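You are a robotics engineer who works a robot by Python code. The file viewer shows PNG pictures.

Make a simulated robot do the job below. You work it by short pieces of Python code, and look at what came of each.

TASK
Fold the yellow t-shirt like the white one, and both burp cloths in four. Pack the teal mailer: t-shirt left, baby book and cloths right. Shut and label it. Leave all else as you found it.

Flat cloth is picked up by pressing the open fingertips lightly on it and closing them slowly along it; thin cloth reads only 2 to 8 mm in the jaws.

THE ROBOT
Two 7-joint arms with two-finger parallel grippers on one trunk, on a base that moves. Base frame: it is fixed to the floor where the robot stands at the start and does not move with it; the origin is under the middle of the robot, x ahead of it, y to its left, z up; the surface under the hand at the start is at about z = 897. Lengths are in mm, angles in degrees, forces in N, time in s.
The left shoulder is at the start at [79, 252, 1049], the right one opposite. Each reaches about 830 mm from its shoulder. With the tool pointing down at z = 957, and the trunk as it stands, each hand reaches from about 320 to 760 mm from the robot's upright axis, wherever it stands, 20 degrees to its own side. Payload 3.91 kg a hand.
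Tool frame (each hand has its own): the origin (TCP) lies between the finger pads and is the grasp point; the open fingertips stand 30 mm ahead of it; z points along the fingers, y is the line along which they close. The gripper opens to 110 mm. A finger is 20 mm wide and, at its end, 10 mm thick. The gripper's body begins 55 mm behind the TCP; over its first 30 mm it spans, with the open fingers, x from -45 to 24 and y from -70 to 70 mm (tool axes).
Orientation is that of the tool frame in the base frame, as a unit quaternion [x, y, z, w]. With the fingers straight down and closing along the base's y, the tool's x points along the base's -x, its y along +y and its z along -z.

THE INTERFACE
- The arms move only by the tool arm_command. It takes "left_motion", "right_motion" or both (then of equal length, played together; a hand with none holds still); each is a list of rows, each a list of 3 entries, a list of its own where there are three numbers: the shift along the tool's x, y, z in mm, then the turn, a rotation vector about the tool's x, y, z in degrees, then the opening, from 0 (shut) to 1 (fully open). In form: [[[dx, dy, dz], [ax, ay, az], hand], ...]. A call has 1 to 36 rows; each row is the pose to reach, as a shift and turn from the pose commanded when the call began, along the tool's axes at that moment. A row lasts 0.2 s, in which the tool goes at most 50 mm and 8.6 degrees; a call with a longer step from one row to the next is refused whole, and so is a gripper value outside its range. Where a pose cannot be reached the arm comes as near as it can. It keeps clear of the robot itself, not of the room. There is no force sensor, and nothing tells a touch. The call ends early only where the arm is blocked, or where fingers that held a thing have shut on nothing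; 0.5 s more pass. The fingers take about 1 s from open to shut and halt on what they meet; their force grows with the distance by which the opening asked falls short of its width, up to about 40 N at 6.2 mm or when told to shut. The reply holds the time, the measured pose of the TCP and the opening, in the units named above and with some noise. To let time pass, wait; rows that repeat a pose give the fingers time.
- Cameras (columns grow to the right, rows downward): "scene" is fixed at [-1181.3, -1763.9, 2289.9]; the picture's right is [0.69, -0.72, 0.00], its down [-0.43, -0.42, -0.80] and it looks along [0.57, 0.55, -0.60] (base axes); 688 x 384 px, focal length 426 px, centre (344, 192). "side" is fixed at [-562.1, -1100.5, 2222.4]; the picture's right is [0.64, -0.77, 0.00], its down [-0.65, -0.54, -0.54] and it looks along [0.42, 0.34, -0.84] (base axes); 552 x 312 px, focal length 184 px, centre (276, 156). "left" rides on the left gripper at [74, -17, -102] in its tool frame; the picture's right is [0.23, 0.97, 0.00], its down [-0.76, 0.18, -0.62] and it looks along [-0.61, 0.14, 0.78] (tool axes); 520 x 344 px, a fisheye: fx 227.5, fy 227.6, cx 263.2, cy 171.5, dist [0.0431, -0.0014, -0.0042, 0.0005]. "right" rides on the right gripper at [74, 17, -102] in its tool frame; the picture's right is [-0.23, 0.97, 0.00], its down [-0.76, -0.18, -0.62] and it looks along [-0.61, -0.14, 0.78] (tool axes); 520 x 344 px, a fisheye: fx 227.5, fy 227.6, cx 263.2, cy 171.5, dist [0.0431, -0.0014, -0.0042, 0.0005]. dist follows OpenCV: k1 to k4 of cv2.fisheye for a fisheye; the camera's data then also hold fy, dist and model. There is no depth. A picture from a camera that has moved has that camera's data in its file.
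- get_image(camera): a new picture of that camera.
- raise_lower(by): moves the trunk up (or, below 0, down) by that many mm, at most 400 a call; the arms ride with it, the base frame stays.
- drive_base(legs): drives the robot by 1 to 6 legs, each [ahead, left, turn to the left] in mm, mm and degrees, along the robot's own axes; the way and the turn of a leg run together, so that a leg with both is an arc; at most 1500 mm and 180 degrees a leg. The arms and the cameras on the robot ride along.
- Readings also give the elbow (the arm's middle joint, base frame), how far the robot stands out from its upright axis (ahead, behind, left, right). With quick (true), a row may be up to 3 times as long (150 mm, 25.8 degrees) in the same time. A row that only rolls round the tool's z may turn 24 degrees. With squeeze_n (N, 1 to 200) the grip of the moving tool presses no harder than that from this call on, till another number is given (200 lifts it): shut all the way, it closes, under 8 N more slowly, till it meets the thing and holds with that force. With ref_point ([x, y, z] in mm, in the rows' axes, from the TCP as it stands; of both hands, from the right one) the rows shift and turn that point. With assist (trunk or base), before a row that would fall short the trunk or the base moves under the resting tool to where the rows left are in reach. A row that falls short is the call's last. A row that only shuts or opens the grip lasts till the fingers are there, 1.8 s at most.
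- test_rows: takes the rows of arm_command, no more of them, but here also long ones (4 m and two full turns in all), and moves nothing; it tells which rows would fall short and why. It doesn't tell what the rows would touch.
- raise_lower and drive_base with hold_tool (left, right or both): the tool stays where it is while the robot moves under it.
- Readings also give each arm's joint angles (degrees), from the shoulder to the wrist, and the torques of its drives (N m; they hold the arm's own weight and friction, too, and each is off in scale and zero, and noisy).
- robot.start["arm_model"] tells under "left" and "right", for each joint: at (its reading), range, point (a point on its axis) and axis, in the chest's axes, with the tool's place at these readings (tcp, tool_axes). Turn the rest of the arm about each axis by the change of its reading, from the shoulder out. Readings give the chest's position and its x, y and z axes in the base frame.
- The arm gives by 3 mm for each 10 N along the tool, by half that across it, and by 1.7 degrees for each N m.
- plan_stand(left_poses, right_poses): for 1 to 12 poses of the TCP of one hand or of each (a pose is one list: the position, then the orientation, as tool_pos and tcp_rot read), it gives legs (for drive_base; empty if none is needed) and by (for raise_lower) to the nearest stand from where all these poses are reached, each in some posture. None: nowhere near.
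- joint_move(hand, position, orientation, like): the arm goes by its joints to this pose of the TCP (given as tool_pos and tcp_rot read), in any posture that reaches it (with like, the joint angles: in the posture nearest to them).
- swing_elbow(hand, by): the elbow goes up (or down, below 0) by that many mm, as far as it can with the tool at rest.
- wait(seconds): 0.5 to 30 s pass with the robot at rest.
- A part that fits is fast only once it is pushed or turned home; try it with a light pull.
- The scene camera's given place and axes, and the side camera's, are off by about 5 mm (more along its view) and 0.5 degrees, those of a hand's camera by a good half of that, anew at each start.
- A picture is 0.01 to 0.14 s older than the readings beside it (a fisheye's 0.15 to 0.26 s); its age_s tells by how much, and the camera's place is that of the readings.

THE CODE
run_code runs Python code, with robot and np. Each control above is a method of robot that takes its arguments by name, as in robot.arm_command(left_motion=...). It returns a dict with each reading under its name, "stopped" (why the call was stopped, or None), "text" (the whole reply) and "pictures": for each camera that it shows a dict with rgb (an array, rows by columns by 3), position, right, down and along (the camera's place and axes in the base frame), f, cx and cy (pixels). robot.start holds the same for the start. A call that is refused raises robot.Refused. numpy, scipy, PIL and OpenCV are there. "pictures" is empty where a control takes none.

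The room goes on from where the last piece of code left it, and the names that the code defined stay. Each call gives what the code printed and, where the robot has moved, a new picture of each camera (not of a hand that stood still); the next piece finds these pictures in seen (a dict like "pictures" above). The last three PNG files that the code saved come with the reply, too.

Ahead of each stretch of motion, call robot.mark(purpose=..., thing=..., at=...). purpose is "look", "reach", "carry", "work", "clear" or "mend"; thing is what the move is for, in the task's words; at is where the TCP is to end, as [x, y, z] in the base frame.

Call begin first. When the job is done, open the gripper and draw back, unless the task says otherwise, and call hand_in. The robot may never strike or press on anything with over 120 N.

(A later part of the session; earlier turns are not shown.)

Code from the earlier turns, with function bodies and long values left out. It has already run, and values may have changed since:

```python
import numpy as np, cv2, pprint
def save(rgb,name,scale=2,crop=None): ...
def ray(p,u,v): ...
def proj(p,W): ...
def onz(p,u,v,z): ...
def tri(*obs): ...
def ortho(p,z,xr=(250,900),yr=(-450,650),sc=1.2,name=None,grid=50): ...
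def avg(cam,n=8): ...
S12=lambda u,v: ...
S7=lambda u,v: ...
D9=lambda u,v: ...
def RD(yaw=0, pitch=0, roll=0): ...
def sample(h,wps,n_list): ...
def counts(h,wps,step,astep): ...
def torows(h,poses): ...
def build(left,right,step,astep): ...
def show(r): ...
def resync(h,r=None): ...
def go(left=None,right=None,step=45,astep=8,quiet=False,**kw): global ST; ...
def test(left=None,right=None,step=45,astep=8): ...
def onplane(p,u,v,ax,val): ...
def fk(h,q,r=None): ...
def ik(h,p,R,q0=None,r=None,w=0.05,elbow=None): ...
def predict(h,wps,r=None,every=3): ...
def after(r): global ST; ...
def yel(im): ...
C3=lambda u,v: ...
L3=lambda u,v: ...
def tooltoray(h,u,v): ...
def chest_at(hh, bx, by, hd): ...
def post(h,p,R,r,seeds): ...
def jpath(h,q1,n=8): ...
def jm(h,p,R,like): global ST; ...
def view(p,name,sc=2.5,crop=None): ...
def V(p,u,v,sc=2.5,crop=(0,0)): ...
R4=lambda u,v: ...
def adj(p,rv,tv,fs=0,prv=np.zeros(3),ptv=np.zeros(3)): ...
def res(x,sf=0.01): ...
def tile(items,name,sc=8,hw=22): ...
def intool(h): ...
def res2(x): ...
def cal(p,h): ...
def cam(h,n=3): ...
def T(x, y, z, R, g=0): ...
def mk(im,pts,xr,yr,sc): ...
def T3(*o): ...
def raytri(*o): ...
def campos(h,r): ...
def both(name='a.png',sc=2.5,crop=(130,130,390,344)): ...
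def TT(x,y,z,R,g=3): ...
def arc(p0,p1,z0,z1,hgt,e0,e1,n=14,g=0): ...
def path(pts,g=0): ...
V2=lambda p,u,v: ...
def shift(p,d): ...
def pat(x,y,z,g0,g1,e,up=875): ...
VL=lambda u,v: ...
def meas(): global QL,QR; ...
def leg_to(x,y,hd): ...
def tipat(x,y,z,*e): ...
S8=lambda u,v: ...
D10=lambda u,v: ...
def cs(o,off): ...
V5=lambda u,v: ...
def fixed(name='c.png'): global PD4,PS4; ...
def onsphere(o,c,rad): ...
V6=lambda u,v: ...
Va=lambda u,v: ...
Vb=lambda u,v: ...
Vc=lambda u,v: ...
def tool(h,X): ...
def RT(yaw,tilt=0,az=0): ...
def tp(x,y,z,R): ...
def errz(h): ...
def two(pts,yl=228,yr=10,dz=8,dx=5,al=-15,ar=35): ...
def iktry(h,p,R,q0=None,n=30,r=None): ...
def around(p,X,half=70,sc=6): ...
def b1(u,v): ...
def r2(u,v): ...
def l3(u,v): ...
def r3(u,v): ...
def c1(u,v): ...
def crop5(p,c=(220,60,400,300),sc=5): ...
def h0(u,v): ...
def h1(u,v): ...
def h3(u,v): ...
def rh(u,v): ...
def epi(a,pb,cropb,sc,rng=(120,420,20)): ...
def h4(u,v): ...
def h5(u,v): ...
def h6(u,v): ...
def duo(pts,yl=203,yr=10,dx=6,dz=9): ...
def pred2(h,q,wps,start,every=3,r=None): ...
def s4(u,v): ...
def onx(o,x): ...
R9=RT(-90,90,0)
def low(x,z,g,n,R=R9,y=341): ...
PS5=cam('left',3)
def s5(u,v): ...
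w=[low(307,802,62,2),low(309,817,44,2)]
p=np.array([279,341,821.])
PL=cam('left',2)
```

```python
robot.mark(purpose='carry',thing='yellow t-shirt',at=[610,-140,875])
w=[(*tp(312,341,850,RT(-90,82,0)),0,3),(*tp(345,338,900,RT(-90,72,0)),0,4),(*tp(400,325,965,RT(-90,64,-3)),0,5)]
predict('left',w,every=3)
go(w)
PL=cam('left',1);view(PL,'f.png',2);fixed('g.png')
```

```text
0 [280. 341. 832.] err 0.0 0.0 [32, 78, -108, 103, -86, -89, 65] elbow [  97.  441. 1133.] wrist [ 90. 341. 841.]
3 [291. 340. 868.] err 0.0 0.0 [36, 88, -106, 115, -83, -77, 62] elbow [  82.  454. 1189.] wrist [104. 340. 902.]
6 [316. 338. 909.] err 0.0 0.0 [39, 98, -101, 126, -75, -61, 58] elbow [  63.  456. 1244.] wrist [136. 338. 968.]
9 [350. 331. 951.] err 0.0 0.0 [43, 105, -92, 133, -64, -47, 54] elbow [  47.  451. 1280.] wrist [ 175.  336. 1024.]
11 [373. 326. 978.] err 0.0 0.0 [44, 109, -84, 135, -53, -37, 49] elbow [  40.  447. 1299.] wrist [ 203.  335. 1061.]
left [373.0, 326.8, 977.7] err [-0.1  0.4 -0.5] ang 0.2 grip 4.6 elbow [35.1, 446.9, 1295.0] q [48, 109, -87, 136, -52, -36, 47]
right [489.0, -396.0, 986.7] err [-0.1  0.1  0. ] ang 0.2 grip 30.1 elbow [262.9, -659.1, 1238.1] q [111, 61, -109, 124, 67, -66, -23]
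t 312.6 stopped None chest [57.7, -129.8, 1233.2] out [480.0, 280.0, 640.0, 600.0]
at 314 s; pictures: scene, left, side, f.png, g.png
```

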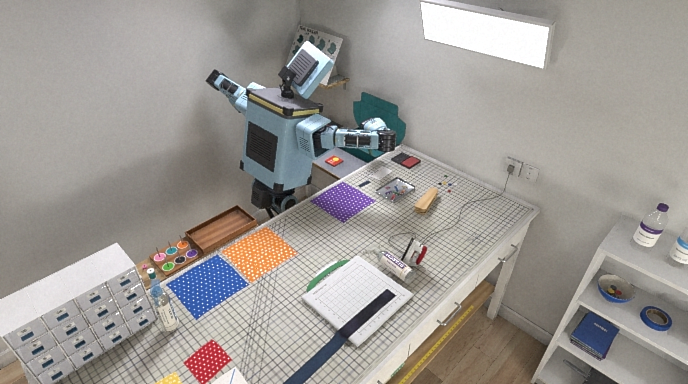

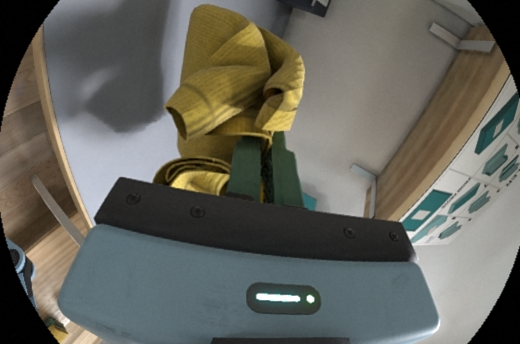

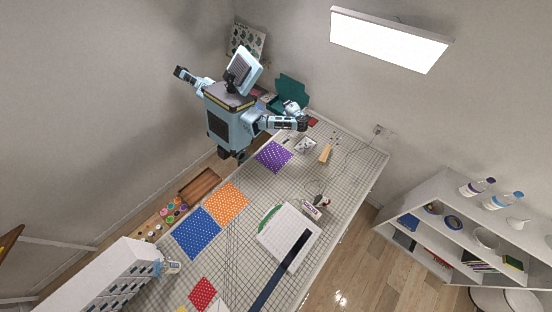

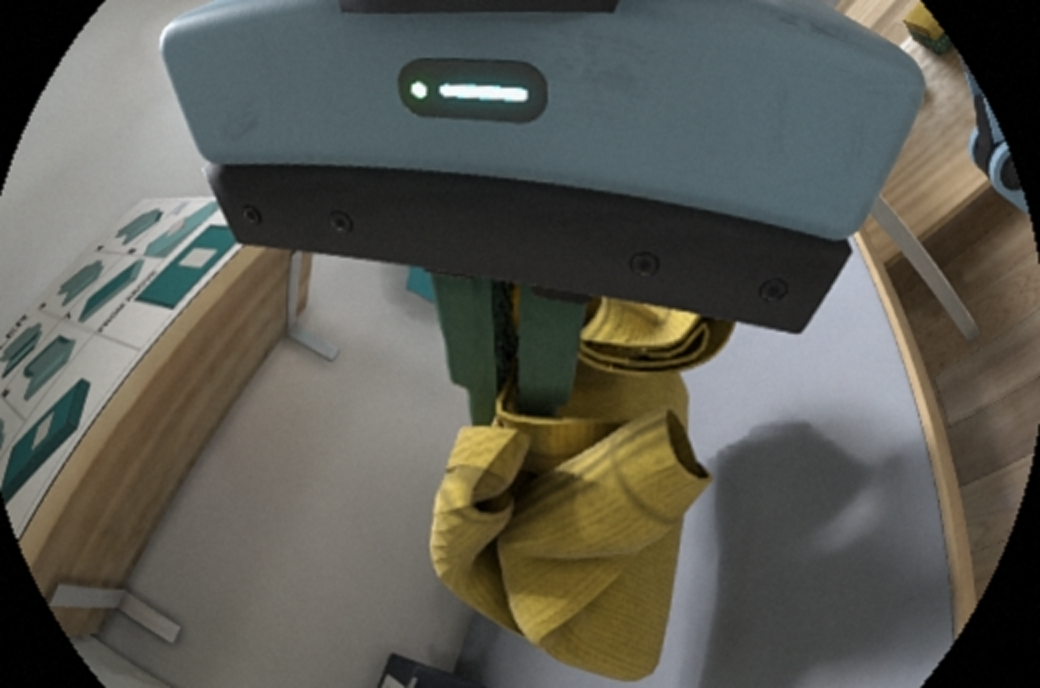

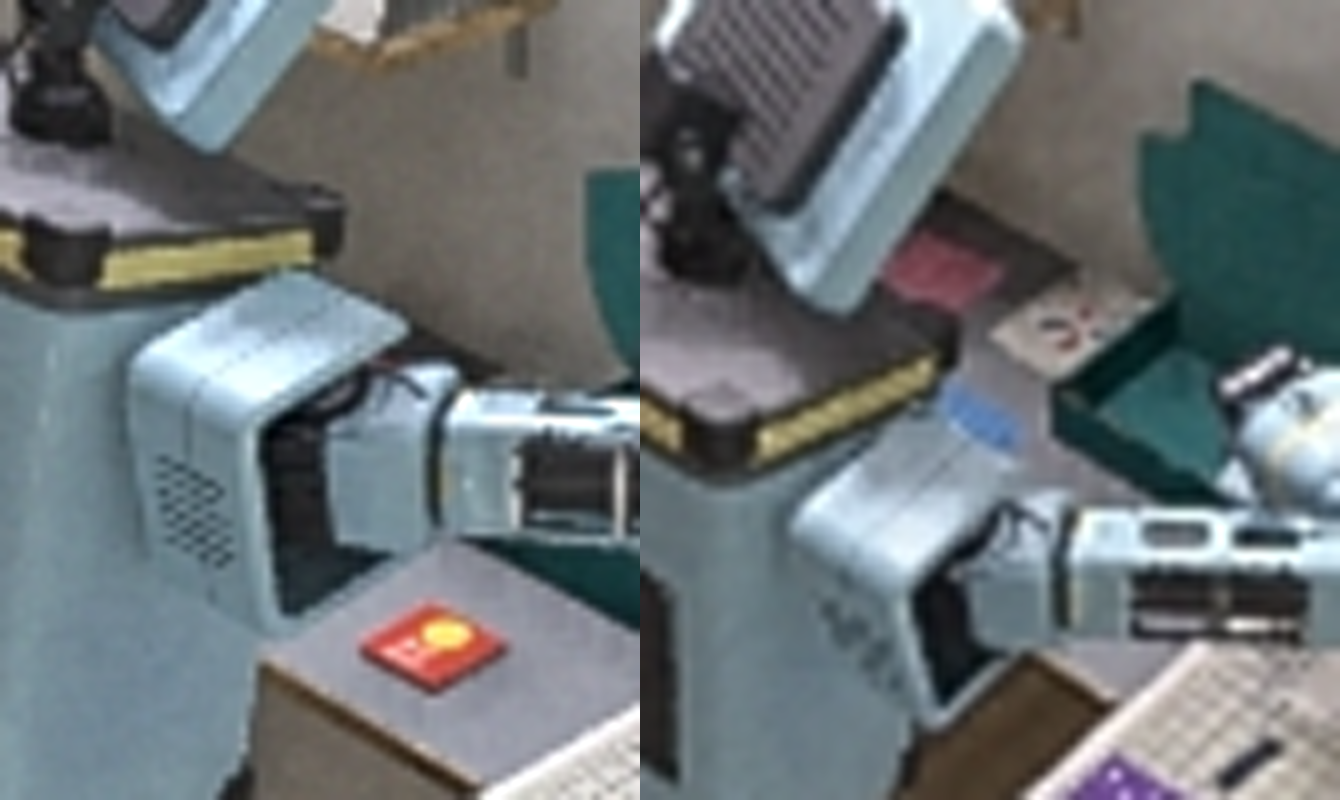

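```python
wl=[(*tp(480,200,1010,RT(-90,62,-8)),0,6),(*tp(590,10,1025,RT(-90,60,-8)),0,7),(*tp(670,-138,1015,RT(-91,58,-2)),0,7)]
wl2=[(*tp(690,-140,950,RT(-91,52,-1)),0),(*tp(630,-141,890,RT(-91,38,-1)),0),(*tp(620,-141,848,RT(-91,24,-1)),0)]
wr=[(*tp(500,-385,962,RT(85,24,20)),30,6),(*tp(490,-360,960,RT(70,34,45)),40,7),(*tp(480,-340,955,RT(58,44,56)),50,7)]
predict('left',wl+wl2,every=3);predict('right',wr,every=6);test(wl+wl2)
```

```text
0 [387. 306. 986.] err 0.0 0.0 [47, 107, -82, 138, -44, -36, 41] elbow [  43.  449. 1289.] wrist [ 217.  317. 1070.]
3 [ 427.  245. 1009.] err 0.0 0.0 [46, 98, -69, 142, -16, -40, 18] elbow [  75.  456. 1252.] wrist [ 259.  263. 1096.]
6 [ 470.  177. 1026.] err 0.0 0.0 [53, 82, -63, 142, 5, -53, -2] elbow [ 132.  448. 1180.] wrist [ 304.  200. 1116.]
9 [ 517.   95. 1033.] err 0.0 0.0 [62, 60, -64, 136, 11, -69, -11] elbow [ 223.  398. 1108.] wrist [ 353.  118. 1126.]
12 [ 564.   14. 1040.] err 0.0 0.0 [68, 42, -67, 125, 12, -78, -15] elbow [ 299.  322. 1079.] wrist [ 401.   37. 1135.]
15 [ 599.  -51. 1036.] err 0.0 0.0 [73, 28, -70, 113, 10, -82, -17] elbow [ 342.  252. 1072.] wrist [ 436.  -35. 1134.]
18 [ 633. -116. 1032.] err 0.0 0.0 [76, 15, -72, 98, 8, -82, -18] elbow [ 370.  179. 1079.] wrist [ 472. -107. 1132.]
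21 [ 666. -140.  968.] err 0.0 0.0 [75, 7, -73, 80, 11, -75, -20] elbow [ 371.  135. 1071.] wrist [ 517. -137. 1085.]
24 [ 610. -141.  895.] err 0.0 0.0 [71, 6, -71, 78, 26, -81, -25] elbow [ 358.  129. 1048.] wrist [ 512. -139. 1057.]
25 [ 608. -141.  875.] err 0.0 0.0 [71, 4, -70, 72, 31, -81, -30] elbow [ 358.  117. 1048.] wrist [ 531. -139. 1049.]
0 [ 489. -395.  987.] err 0.0 0.0 [111, 62, -109, 124, 67, -65, -22] elbow [ 261. -661. 1237.] wrist [ 424. -409. 1165.]
6 [ 487. -387.  989.] err 0.0 0.0 [109, 65, -107, 126, 66, -59, -15] elbow [ 246. -670. 1230.] wrist [ 415. -420. 1161.]
12 [ 478. -372.  985.] err 0.0 0.0 [104, 70, -105, 126, 69, -44, -7] elbow [ 220. -684. 1217.] wrist [ 403. -447. 1142.]
18 [ 470. -359.  978.] err 0.0 0.0 [99, 72, -105, 125, 76, -32, -4] elbow [ 205. -690. 1208.] wrist [ 396. -464. 1118.]
19 [ 468. -357.  977.] err 0.0 0.0 [99, 73, -105, 125, 77, -30, -4] elbow [ 203. -690. 1206.] wrist [ 395. -467. 1113.]
26 rows: every row is in reach
at 315 s; pictures: scene, side
```

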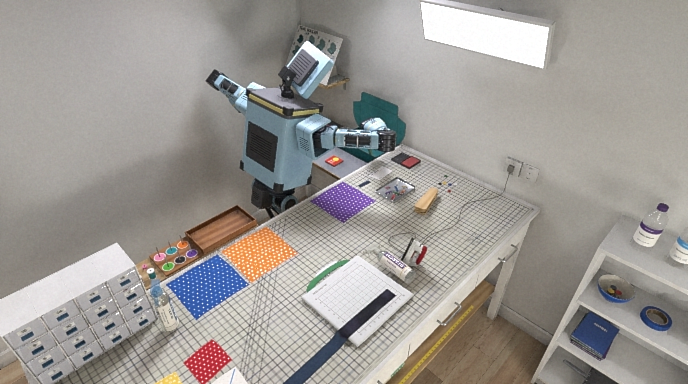

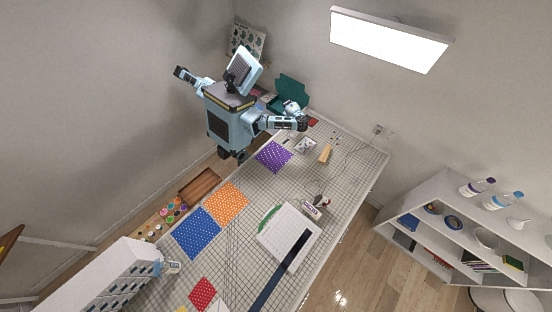

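```python
wl=[(*tp(505,225,1005,RT(-90,62,-8)),0,7),(*tp(600,20,1025,RT(-90,60,-8)),0,7),(*tp(665,-138,1015,RT(-91,58,-2)),0,8)]
wr=[(*tp(500,-385,962,RT(85,24,20)),30,7),(*tp(490,-360,960,RT(70,34,45)),40,7),(*tp(480,-340,955,RT(58,44,56)),50,8)]
go(wl,wr)
PL=cam('left',1);PR=cam('right',1);view(PL,'e.png',2);view(PR,'f.png',2);fixed('g.png')
```

```text
left [639.1, -137.3, 1031.7] err [-0.5 -0.2  0.8] ang 0.1 grip 4.5 elbow [370.0, 151.1, 1071.1] q [75, 10, -70, 93, 6, -83, -21]
right [468.0, -357.5, 976.7] err [-0.3 -0.2  0.1] ang 0.2 grip 50.1 elbow [201.1, -691.1, 1203.0] q [96, 73, -103, 125, 76, -30, -4]
t 319.9 stopped None chest [57.4, -129.9, 1233.5] out [620.0, 280.0, 340.0, 630.0]
at 321 s; pictures: scene, right, left, side, e.png, f.png, g.png
```

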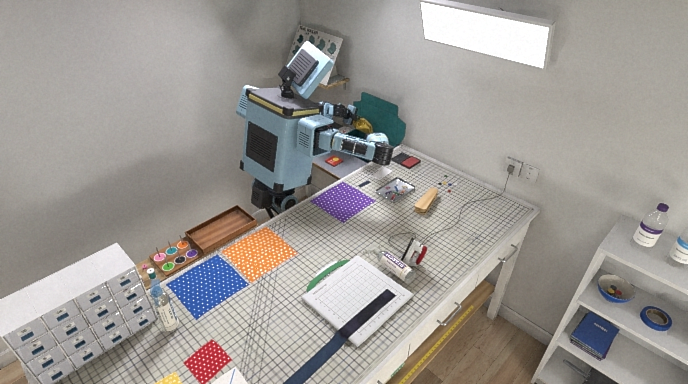

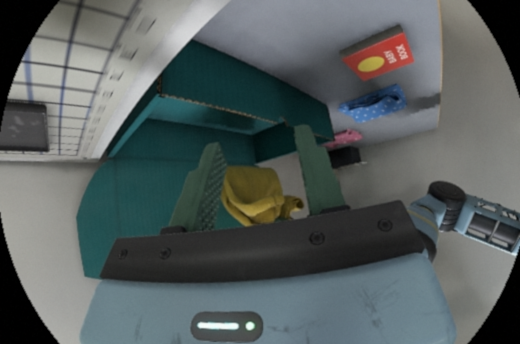

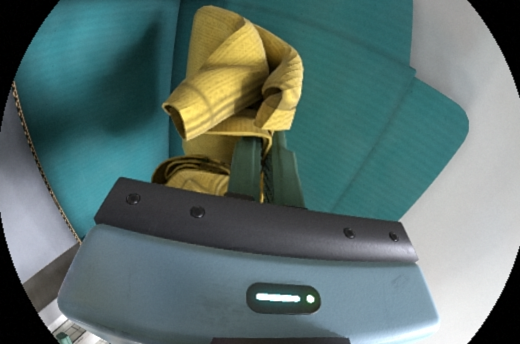

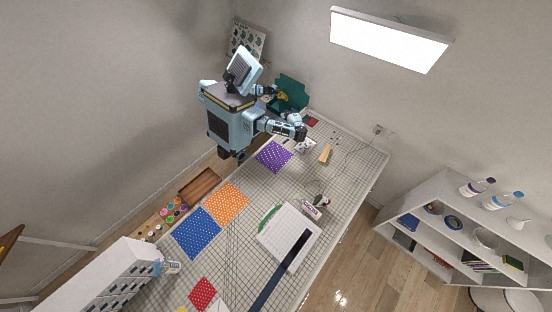

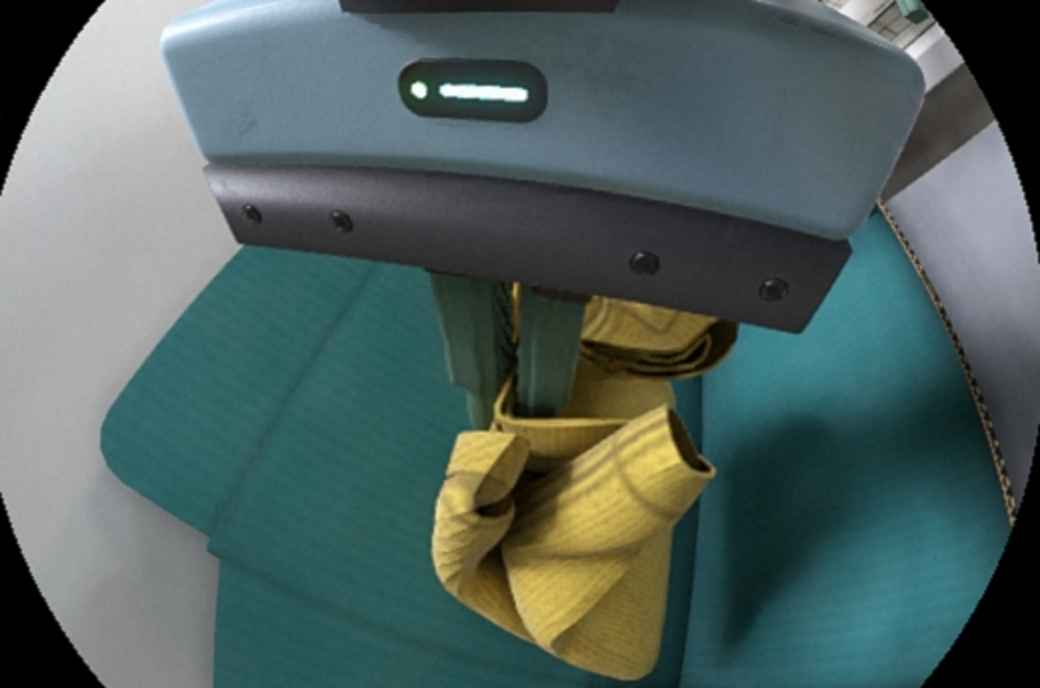

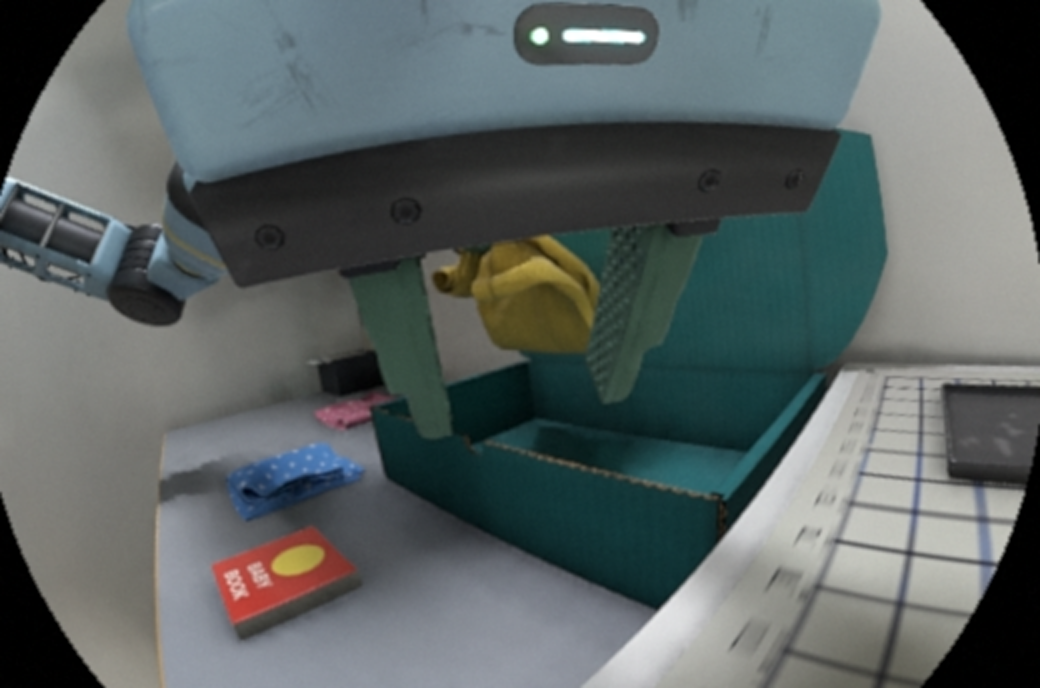

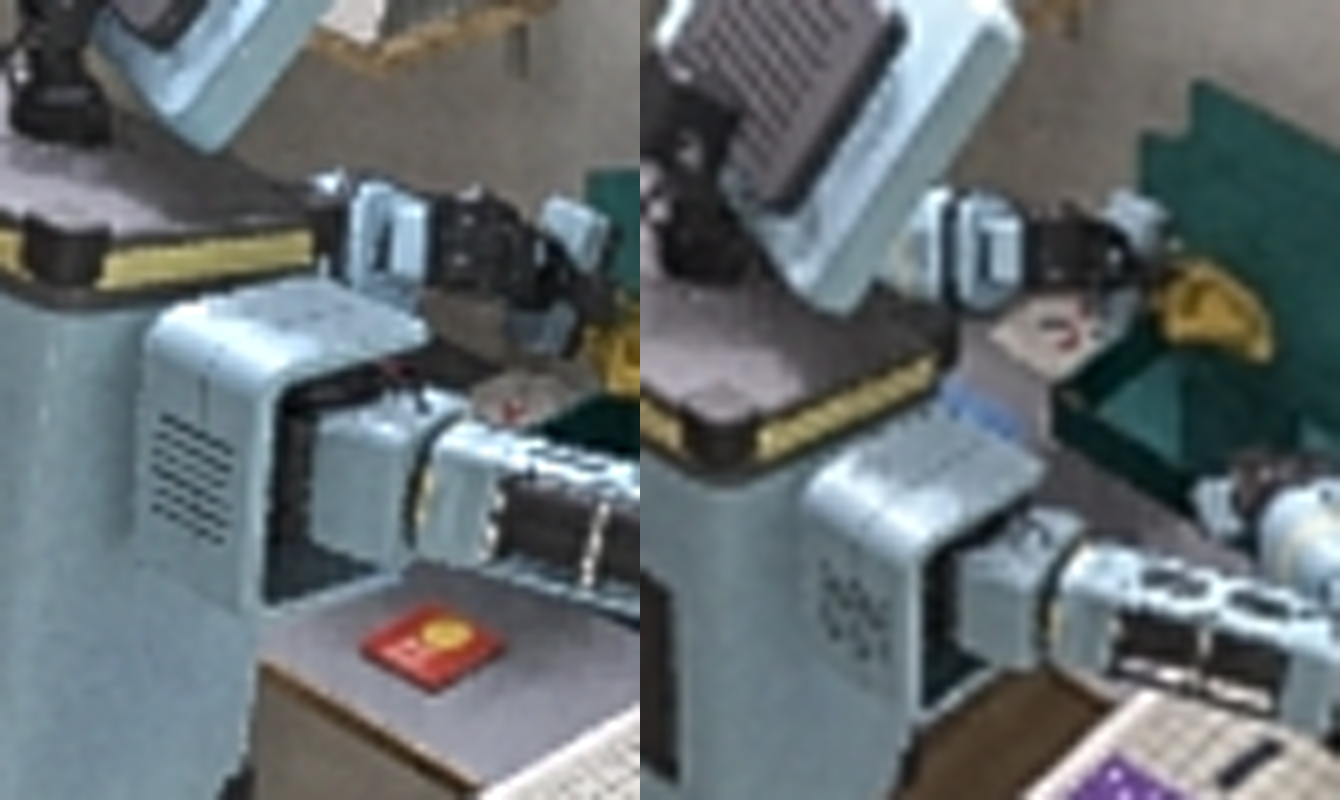

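```python
PL=cam('left',2);PR=cam('right',2)
PRs=dict(PR);PRs['position']=np.array(PR['position'])-[8,-7,9]
print('fold L',tri(V(PL,640,678,2),V(PRs,500,347,2)))
print('hem L',tri(V(PL,700,470,2),V(PRs,437,282,2)))
d=ray(*V(PRs,590,352,2));o=PRs['position']
for y in(-190,-210,-230): print('fold R',(o+d*(y-o[1])/d[1]).round())
for n,uv,z in[('inner back-left floor',(534,419),821),('rim back-left',(528,364),890),('rim front-left',(372,407),890),('rim front-right',(722,498),890)]: print(n,onz(*V(PRs,*uv,2),z).round())
for uv in[(702,380),(690,600),(682,680)]: print('floor/back',onz(*V(PL,*uv,2),821).round())
for uv in[(880,203),(950,340),(1012,515)]: print('front rim',onz(*V(PL,*uv,2),890).round())
view(PR,'f.png',7,(195,100,325,220))
```

```text
fold L (array([692. , -63.5, 911.9]), [0.4, 0.4])
hem L (array([ 599.7, -104.4,  993. ]), [3.7, 3.7])
fold R [ 690. -190.  911.]
fold R [ 665. -210.  917.]
fold R [ 640. -230.  922.]
inner back-left floor [722. -72. 821.]
rim back-left [710. -85. 890.]
rim front-left [530. -70. 890.]
rim front-right [ 532. -379.  890.]
floor/back [ 733. -301.  821.]
floor/back [ 741. -120.  821.]
floor/back [740. -67. 821.]
front rim [ 539. -280.  890.]
front rim [ 543. -181.  890.]
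front rim [ 543. -105.  890.]
at 323 s; pictures: f.png
```

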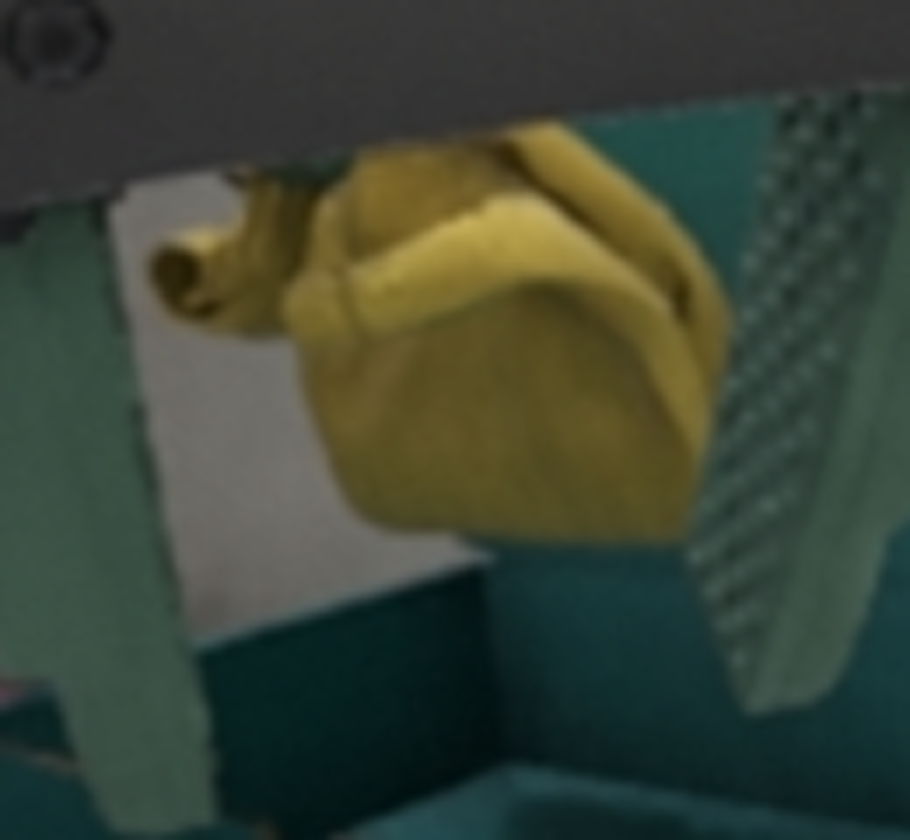

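```python
def Lp(x,z,p,n,y=-146,g=0): return (*tp(x,y,z,RT(-91,p,-1)),g,n)
w=[Lp(690,985,55,3),Lp(698,945,52,3),Lp(690,928,49,2),Lp(658,912,45,3),Lp(636,888,38,3)]
predict('left',w,every=4)
go(w)
PL=cam('left',1);PR=cam('right',1);view(PL,'e.png',2);view(PR,'f.png',5,(170,110,350,260))
```

```text
0 [ 648. -140. 1021.] err 0.0 0.0 [75, 9, -70, 90, 6, -81, -21] elbow [ 370.  145. 1071.] wrist [ 489. -135. 1125.]
4 [ 671. -146.  976.] err 0.0 0.0 [74, 5, -70, 78, 8, -75, -22] elbow [ 368.  125. 1066.] wrist [ 520. -143. 1091.]
8 [ 657. -146.  943.] err 0.0 0.0 [72, 5, -70, 77, 11, -75, -23] elbow [ 362.  123. 1055.] wrist [ 517. -143. 1071.]
12 [ 624. -146.  919.] err 0.0 0.0 [69, 6, -70, 81, 16, -80, -24] elbow [ 355.  127. 1043.] wrist [ 501. -143. 1064.]
13 [ 618. -146.  912.] err 0.0 0.0 [69, 6, -70, 81, 17, -81, -25] elbow [ 353.  127. 1041.] wrist [ 501. -144. 1061.]
left [617.3, -145.9, 912.7] err [-0.2 -0.2  1.1] ang 0.2 grip 4.3 elbow [354.1, 127.0, 1040.9] q [69, 6, -70, 81, 18, -81, -24]
right [468.0, -357.6, 977.0] err [-0.3 -0.3  0.4] ang 0.2 grip 50.1 elbow [201.1, -691.1, 1203.0] q [96, 73, -103, 125, 77, -30, -4]
t 326.1 stopped None chest [57.5, -129.8, 1233.4] out [600.0, 280.0, 330.0, 630.0]
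at 327 s; pictures: scene, left, side, e.png, f.png
```

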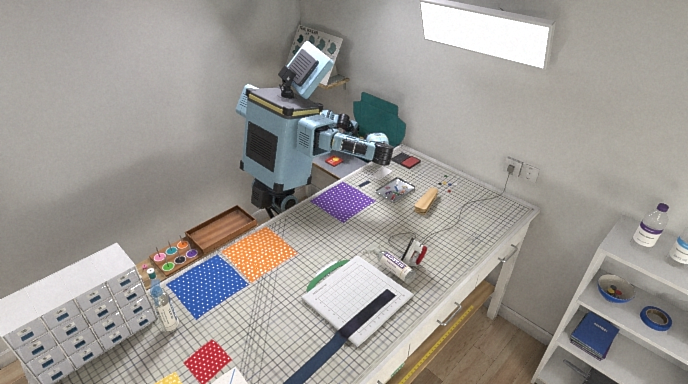

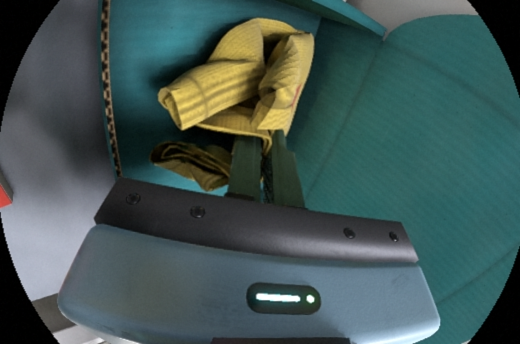

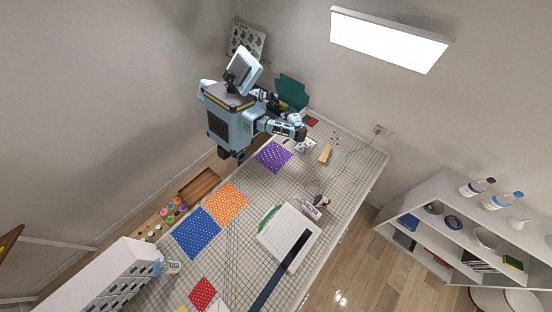

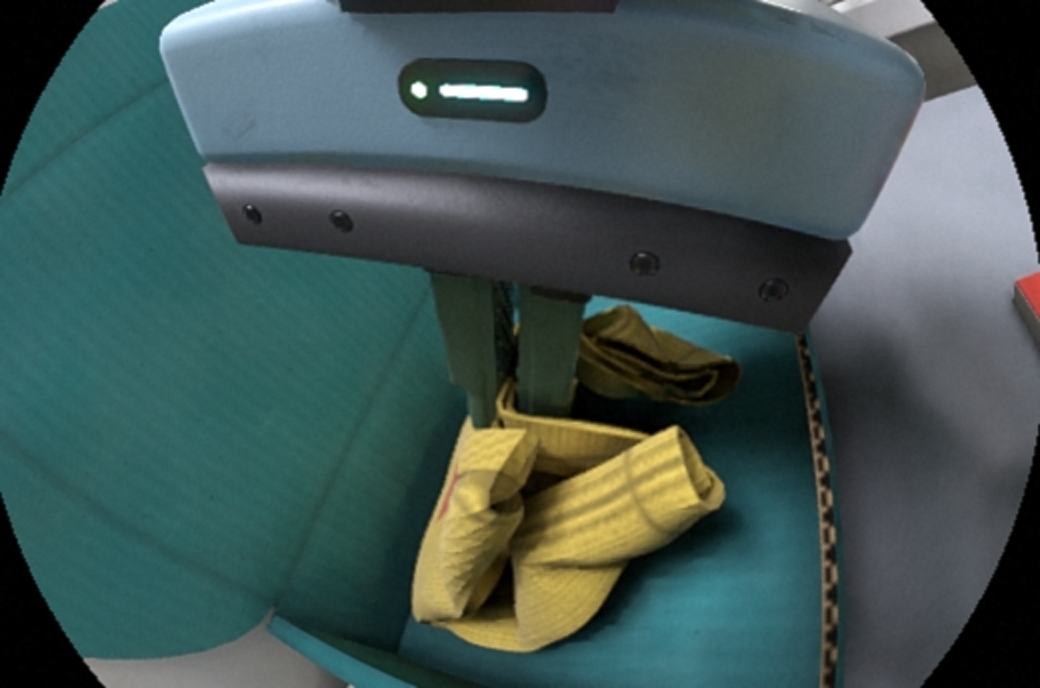

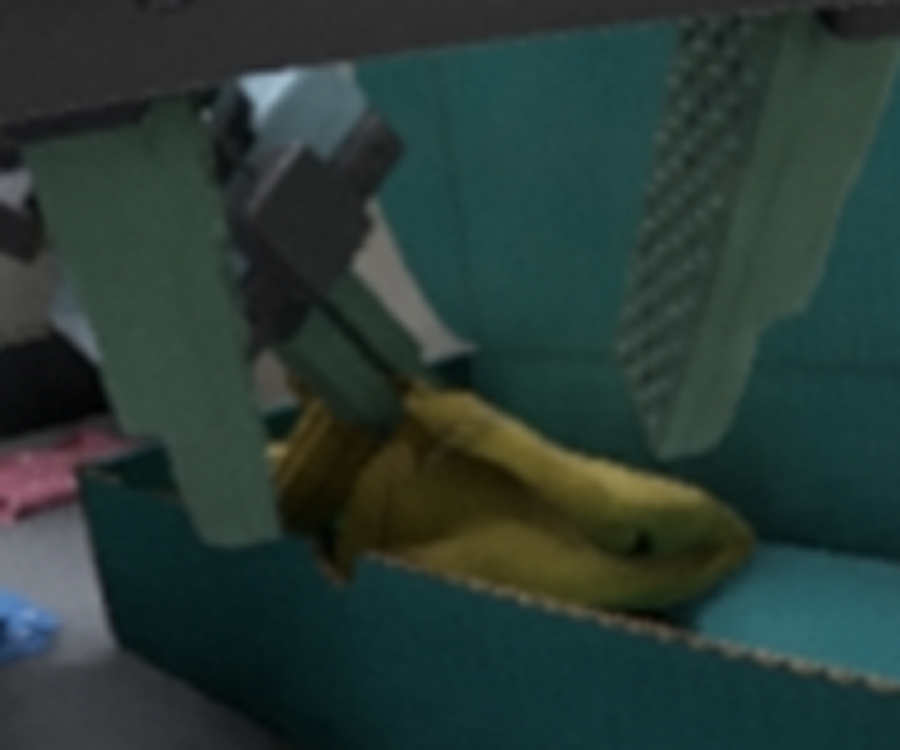

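```python
w=[Lp(616,872,30,3),Lp(614,858,25,2),Lp(619,843,20,3)]
go(w)
PL=cam('left',2);view(PL,'e.png',2)
ortho(PL,830,(530,760),(-260,-40),4,'g.png',25)
```

```text
left [608.6, -146.0, 872.1] err [-0.1 -0.2  0.9] ang 0.2 grip 4.3 elbow [356.0, 100.1, 1046.0] q [70, 1, -66, 67, 32, -83, -34]
right [468.0, -357.5, 977.0] err [-0.3 -0.2  0.4] ang 0.2 grip 50.1 elbow [202.0, -691.1, 1203.1] q [96, 73, -103, 125, 77, -30, -4]
t 330.8 stopped None chest [57.4, -129.7, 1233.4] out [600.0, 280.0, 320.0, 630.0]
at 331 s; pictures: scene, left, side, e.png, g.png
```

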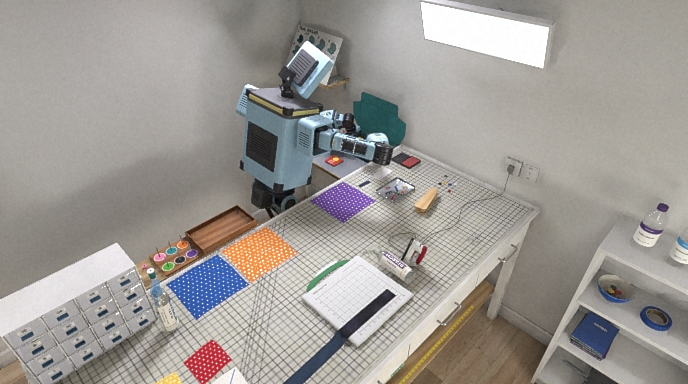

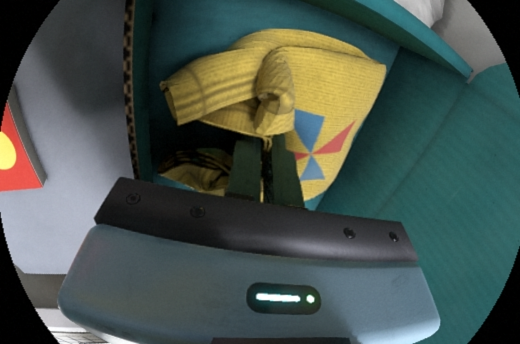

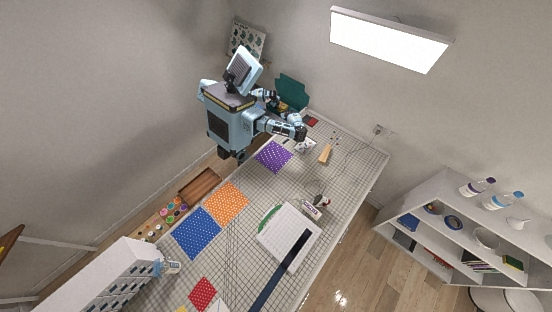

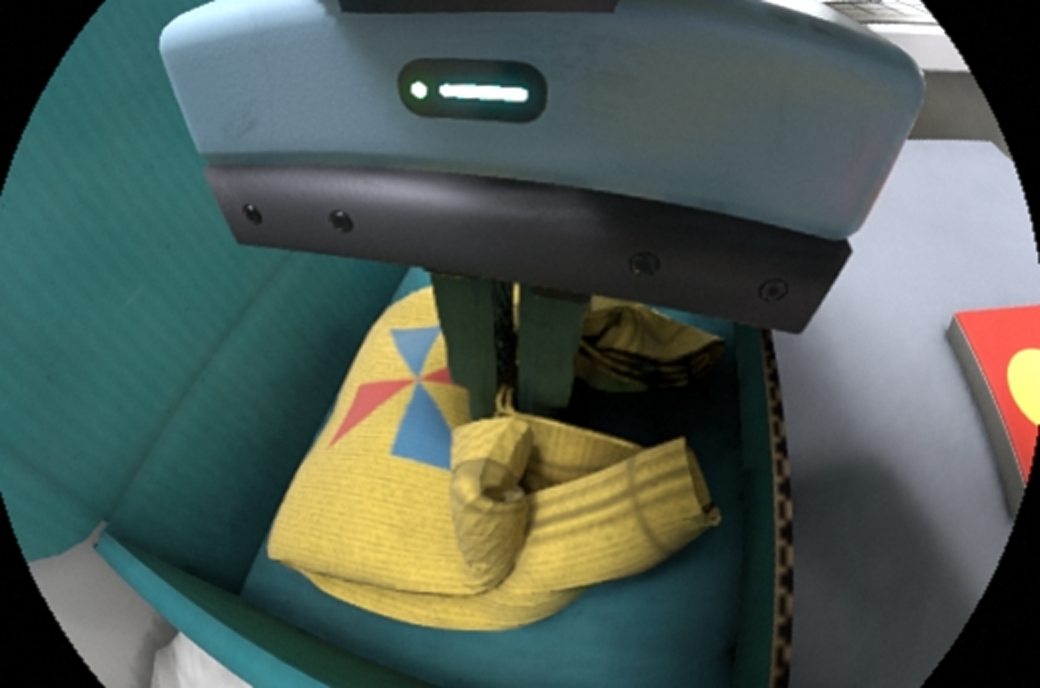

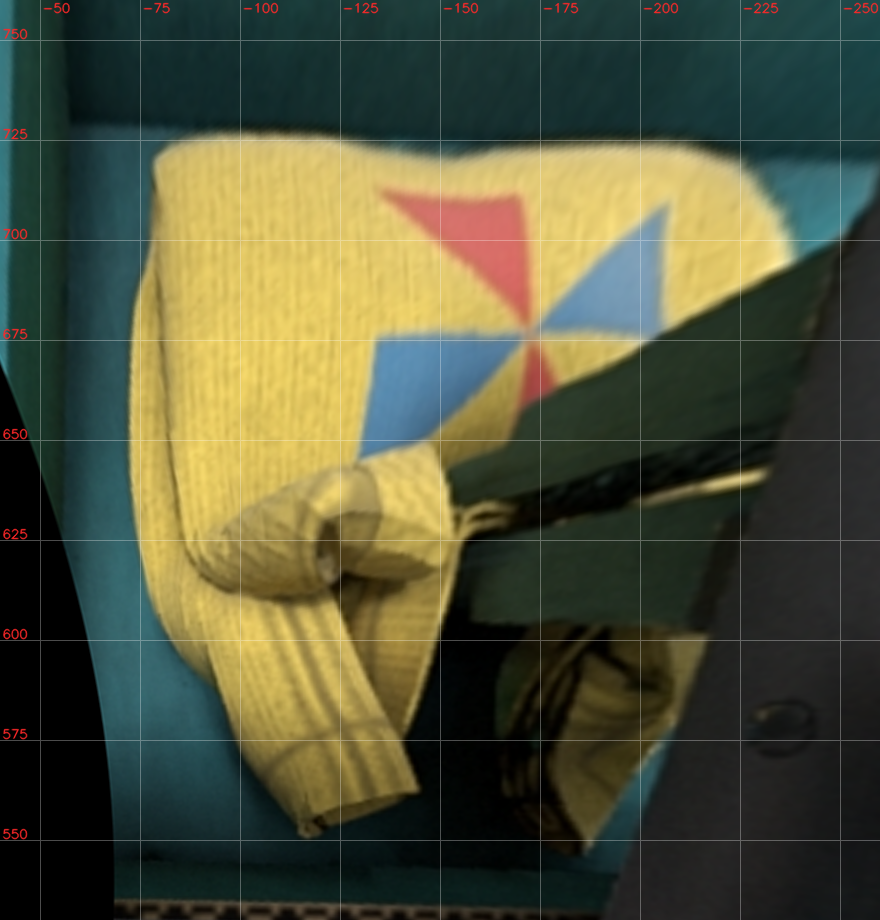

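```python
robot.mark(purpose='clear',thing='yellow t-shirt',at=[600,-146,950])
w=[Lp(618,843,17,3,g=16),Lp(602,845,12,3,g=16),Lp(585,848,7,3,g=14),Lp(584,872,7,2,g=14),Lp(610,925,14,3,g=40)]
predict('left',w,every=4)
go(w)
PL=cam('left',3);view(PL,'e.png',3,(110,120,420,344))
ortho(PL,832,(530,760),(-260,-40),4,'g.png',25)
```

```text
0 [ 609. -146.  871.] err 0.0 0.0 [70, 0, -65, 66, 33, -84, -35] elbow [ 356.   98. 1047.] wrist [ 547. -145. 1051.]
4 [ 600. -146.  873.] err 0.0 0.0 [70, 0, -64, 64, 37, -87, -37] elbow [ 359.   93. 1051.] wrist [ 555. -145. 1058.]
8 [ 581. -146.  878.] err 0.0 0.0 [71, -1, -62, 64, 41, -92, -38] elbow [ 359.   90. 1053.] wrist [ 558. -145. 1066.]
12 [ 595. -146.  937.] err 0.0 0.0 [75, 0, -61, 70, 41, -96, -36] elbow [ 372.   97. 1073.] wrist [ 557. -145. 1123.]
13 [ 603. -146.  954.] err 0.0 0.0 [76, 0, -60, 71, 40, -96, -35] elbow [ 375.   98. 1081.] wrist [ 557. -145. 1138.]
left [602.2, -145.4, 954.8] err [-0.5  0.5  0.7] ang 0.3 grip 40.5 elbow [374.8, 98.9, 1079.0] q [76, 0, -60, 71, 40, -97, -36]
right [468.0, -357.6, 976.8] err [-0.3 -0.3  0.2] ang 0.2 grip 50.1 elbow [202.0, -691.1, 1203.1] q [96, 73, -103, 125, 77, -30, -4]
t 334.1 stopped None chest [57.5, -129.8, 1233.3] out [600.0, 280.0, 320.0, 630.0]
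at 334 s; pictures: scene, left, side, e.png, g.png
```

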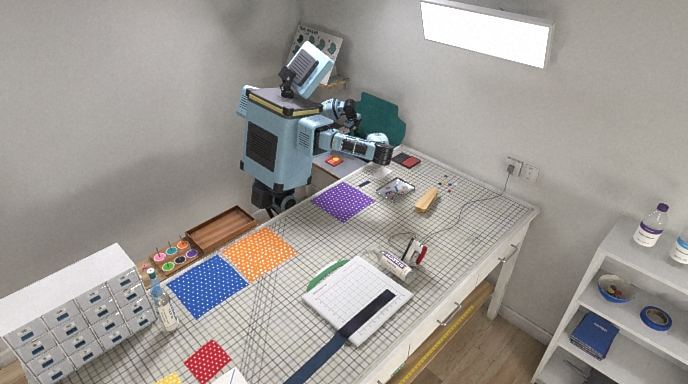

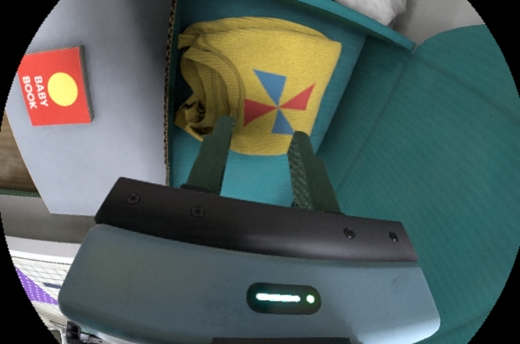

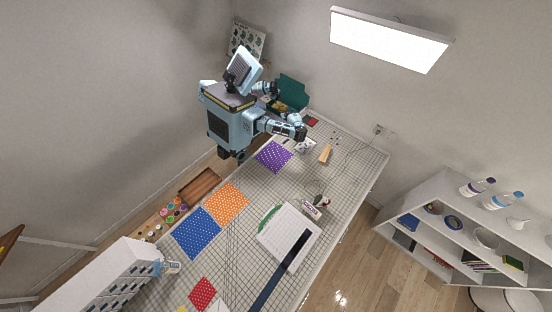

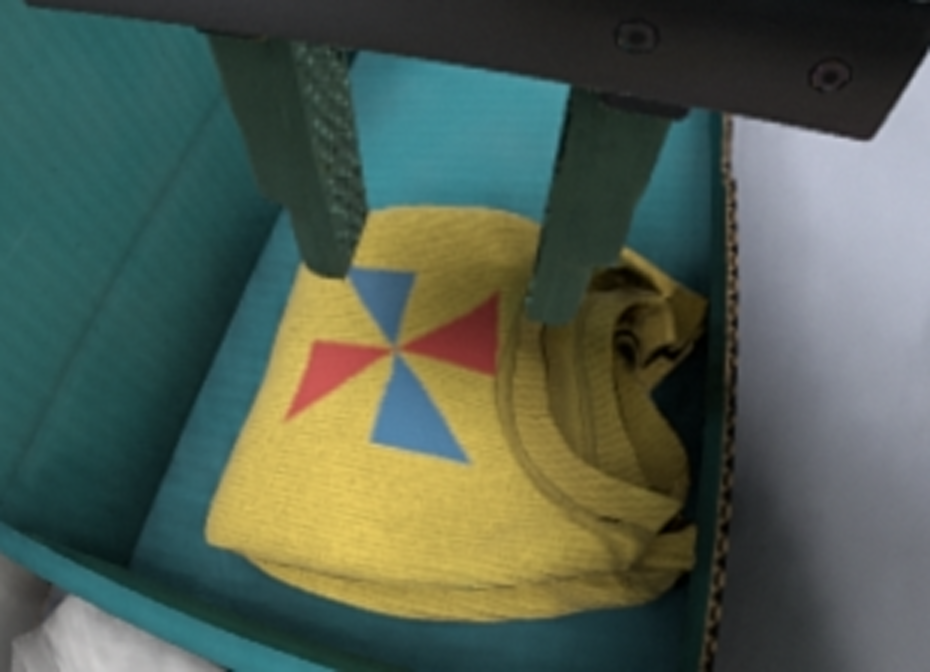

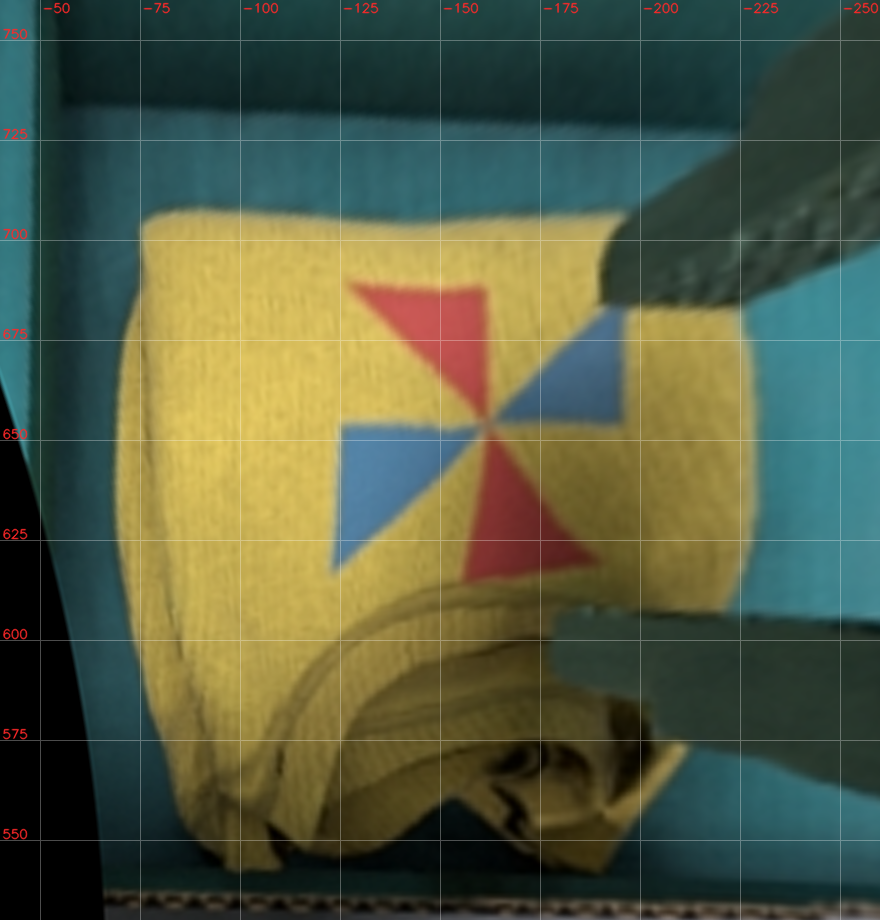

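```python
robot.mark(purpose='work',thing='yellow t-shirt',at=[590,-152,855])
Rq=RT(-91,12,-1)
w=[(T(655,-148,870,Rq,6),Rq,6,3),(T(655,-148,830,Rq,6),Rq,6,3)]
go(w,quiet=True);print(errz('left'))
w=[(T(673,-148,830,Rq,6),Rq,6,3),(T(665,-149,858,Rq,6),Rq,6,2),(T(598,-151,868,Rq,6),Rq,6,3)]
go(w)
PL=cam('left',2);view(PL,'e.png',3,(110,120,420,344))
```

```text
2.231836905532532
left [591.4, -150.7, 898.5] err [-0.4  0.2  0.5] ang 0.2 grip 6.0 elbow [362.9, 93.8, 1059.1] q [72, 0, -63, 67, 39, -91, -36]
right [468.2, -357.7, 977.0] err [-0.1 -0.4  0.4] ang 0.1 grip 50.1 elbow [201.1, -691.0, 1203.1] q [96, 73, -103, 125, 77, -30, -4]
t 338.0 stopped None chest [57.5, -129.9, 1233.3] out [590.0, 280.0, 320.0, 630.0]
at 338 s; pictures: scene, left, side, e.png
```

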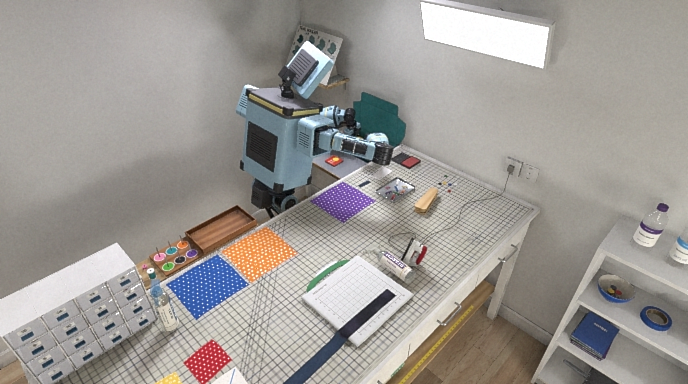

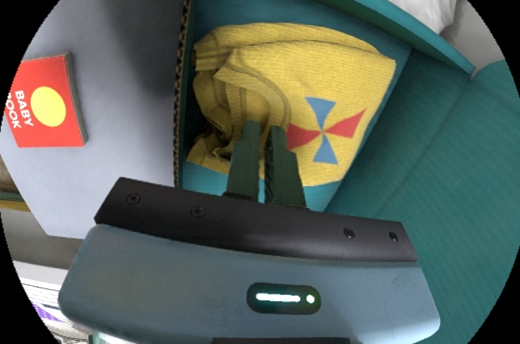

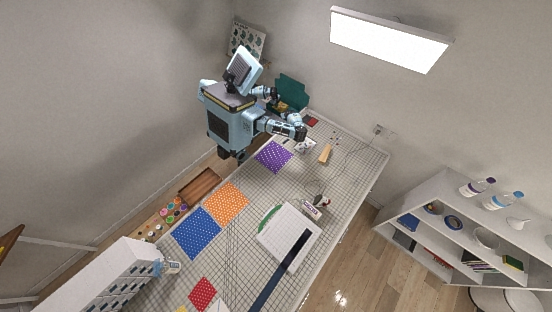

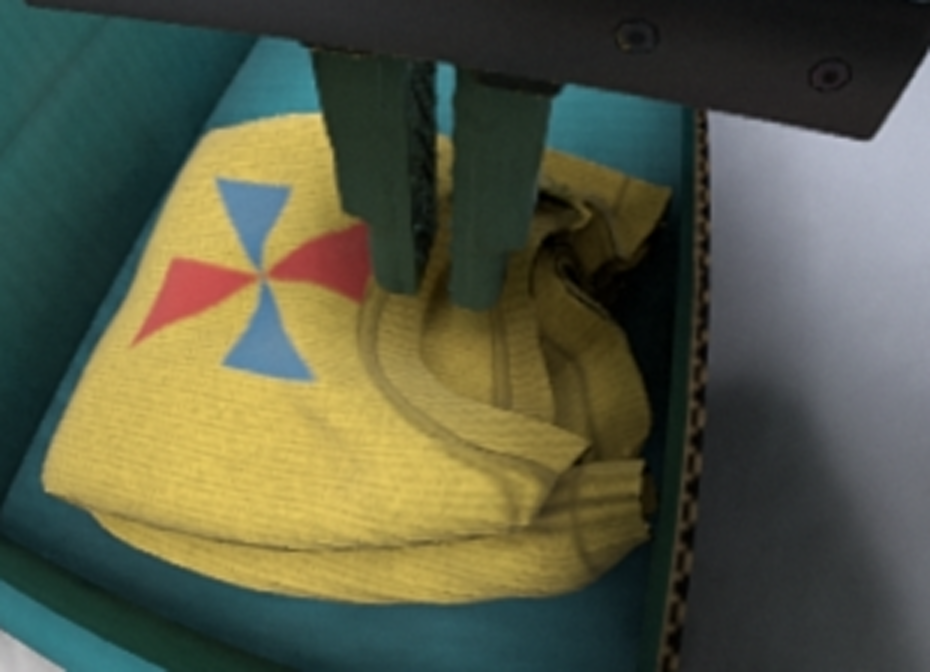

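```python
w=[(T(588,-158,845,Rq,6),Rq,6,2),(T(588,-158,826,Rq,6),Rq,6,3)]
go(w,quiet=True);print(errz('left'))
PL=cam('left',2);view(PL,'f.png',3,(110,120,420,344))
robot.mark(purpose='clear',thing='yellow t-shirt',at=[590,-120,975])
w=[(T(590,-157,865,Rq,6),Rq,10,2),(*tp(600,-125,945,RT(-91,18,-5)),40,3)]
go(w)
PL=cam('left',3);view(PL,'e.png',3,(110,120,420,344))
ortho(PL,830,(530,760),(-260,-40),4,'g.png',25)
```

```text
1.5318369055324865
left [590.2, -123.6, 973.5] err [-0.6  0.6 -0. ] ang 0.3 grip 39.8 elbow [373.1, 134.0, 1074.1] q [75, 6, -60, 83, 40, -98, -32]
right [467.9, -357.5, 976.8] err [-0.4 -0.2  0.2] ang 0.2 grip 50.1 elbow [201.1, -691.0, 1203.1] q [96, 73, -103, 125, 77, -30, -4]
t 340.9 stopped None chest [57.3, -129.6, 1233.3] out [580.0, 280.0, 340.0, 630.0]
at 341 s; pictures: scene, left, side, f.png, e.png, g.png
```

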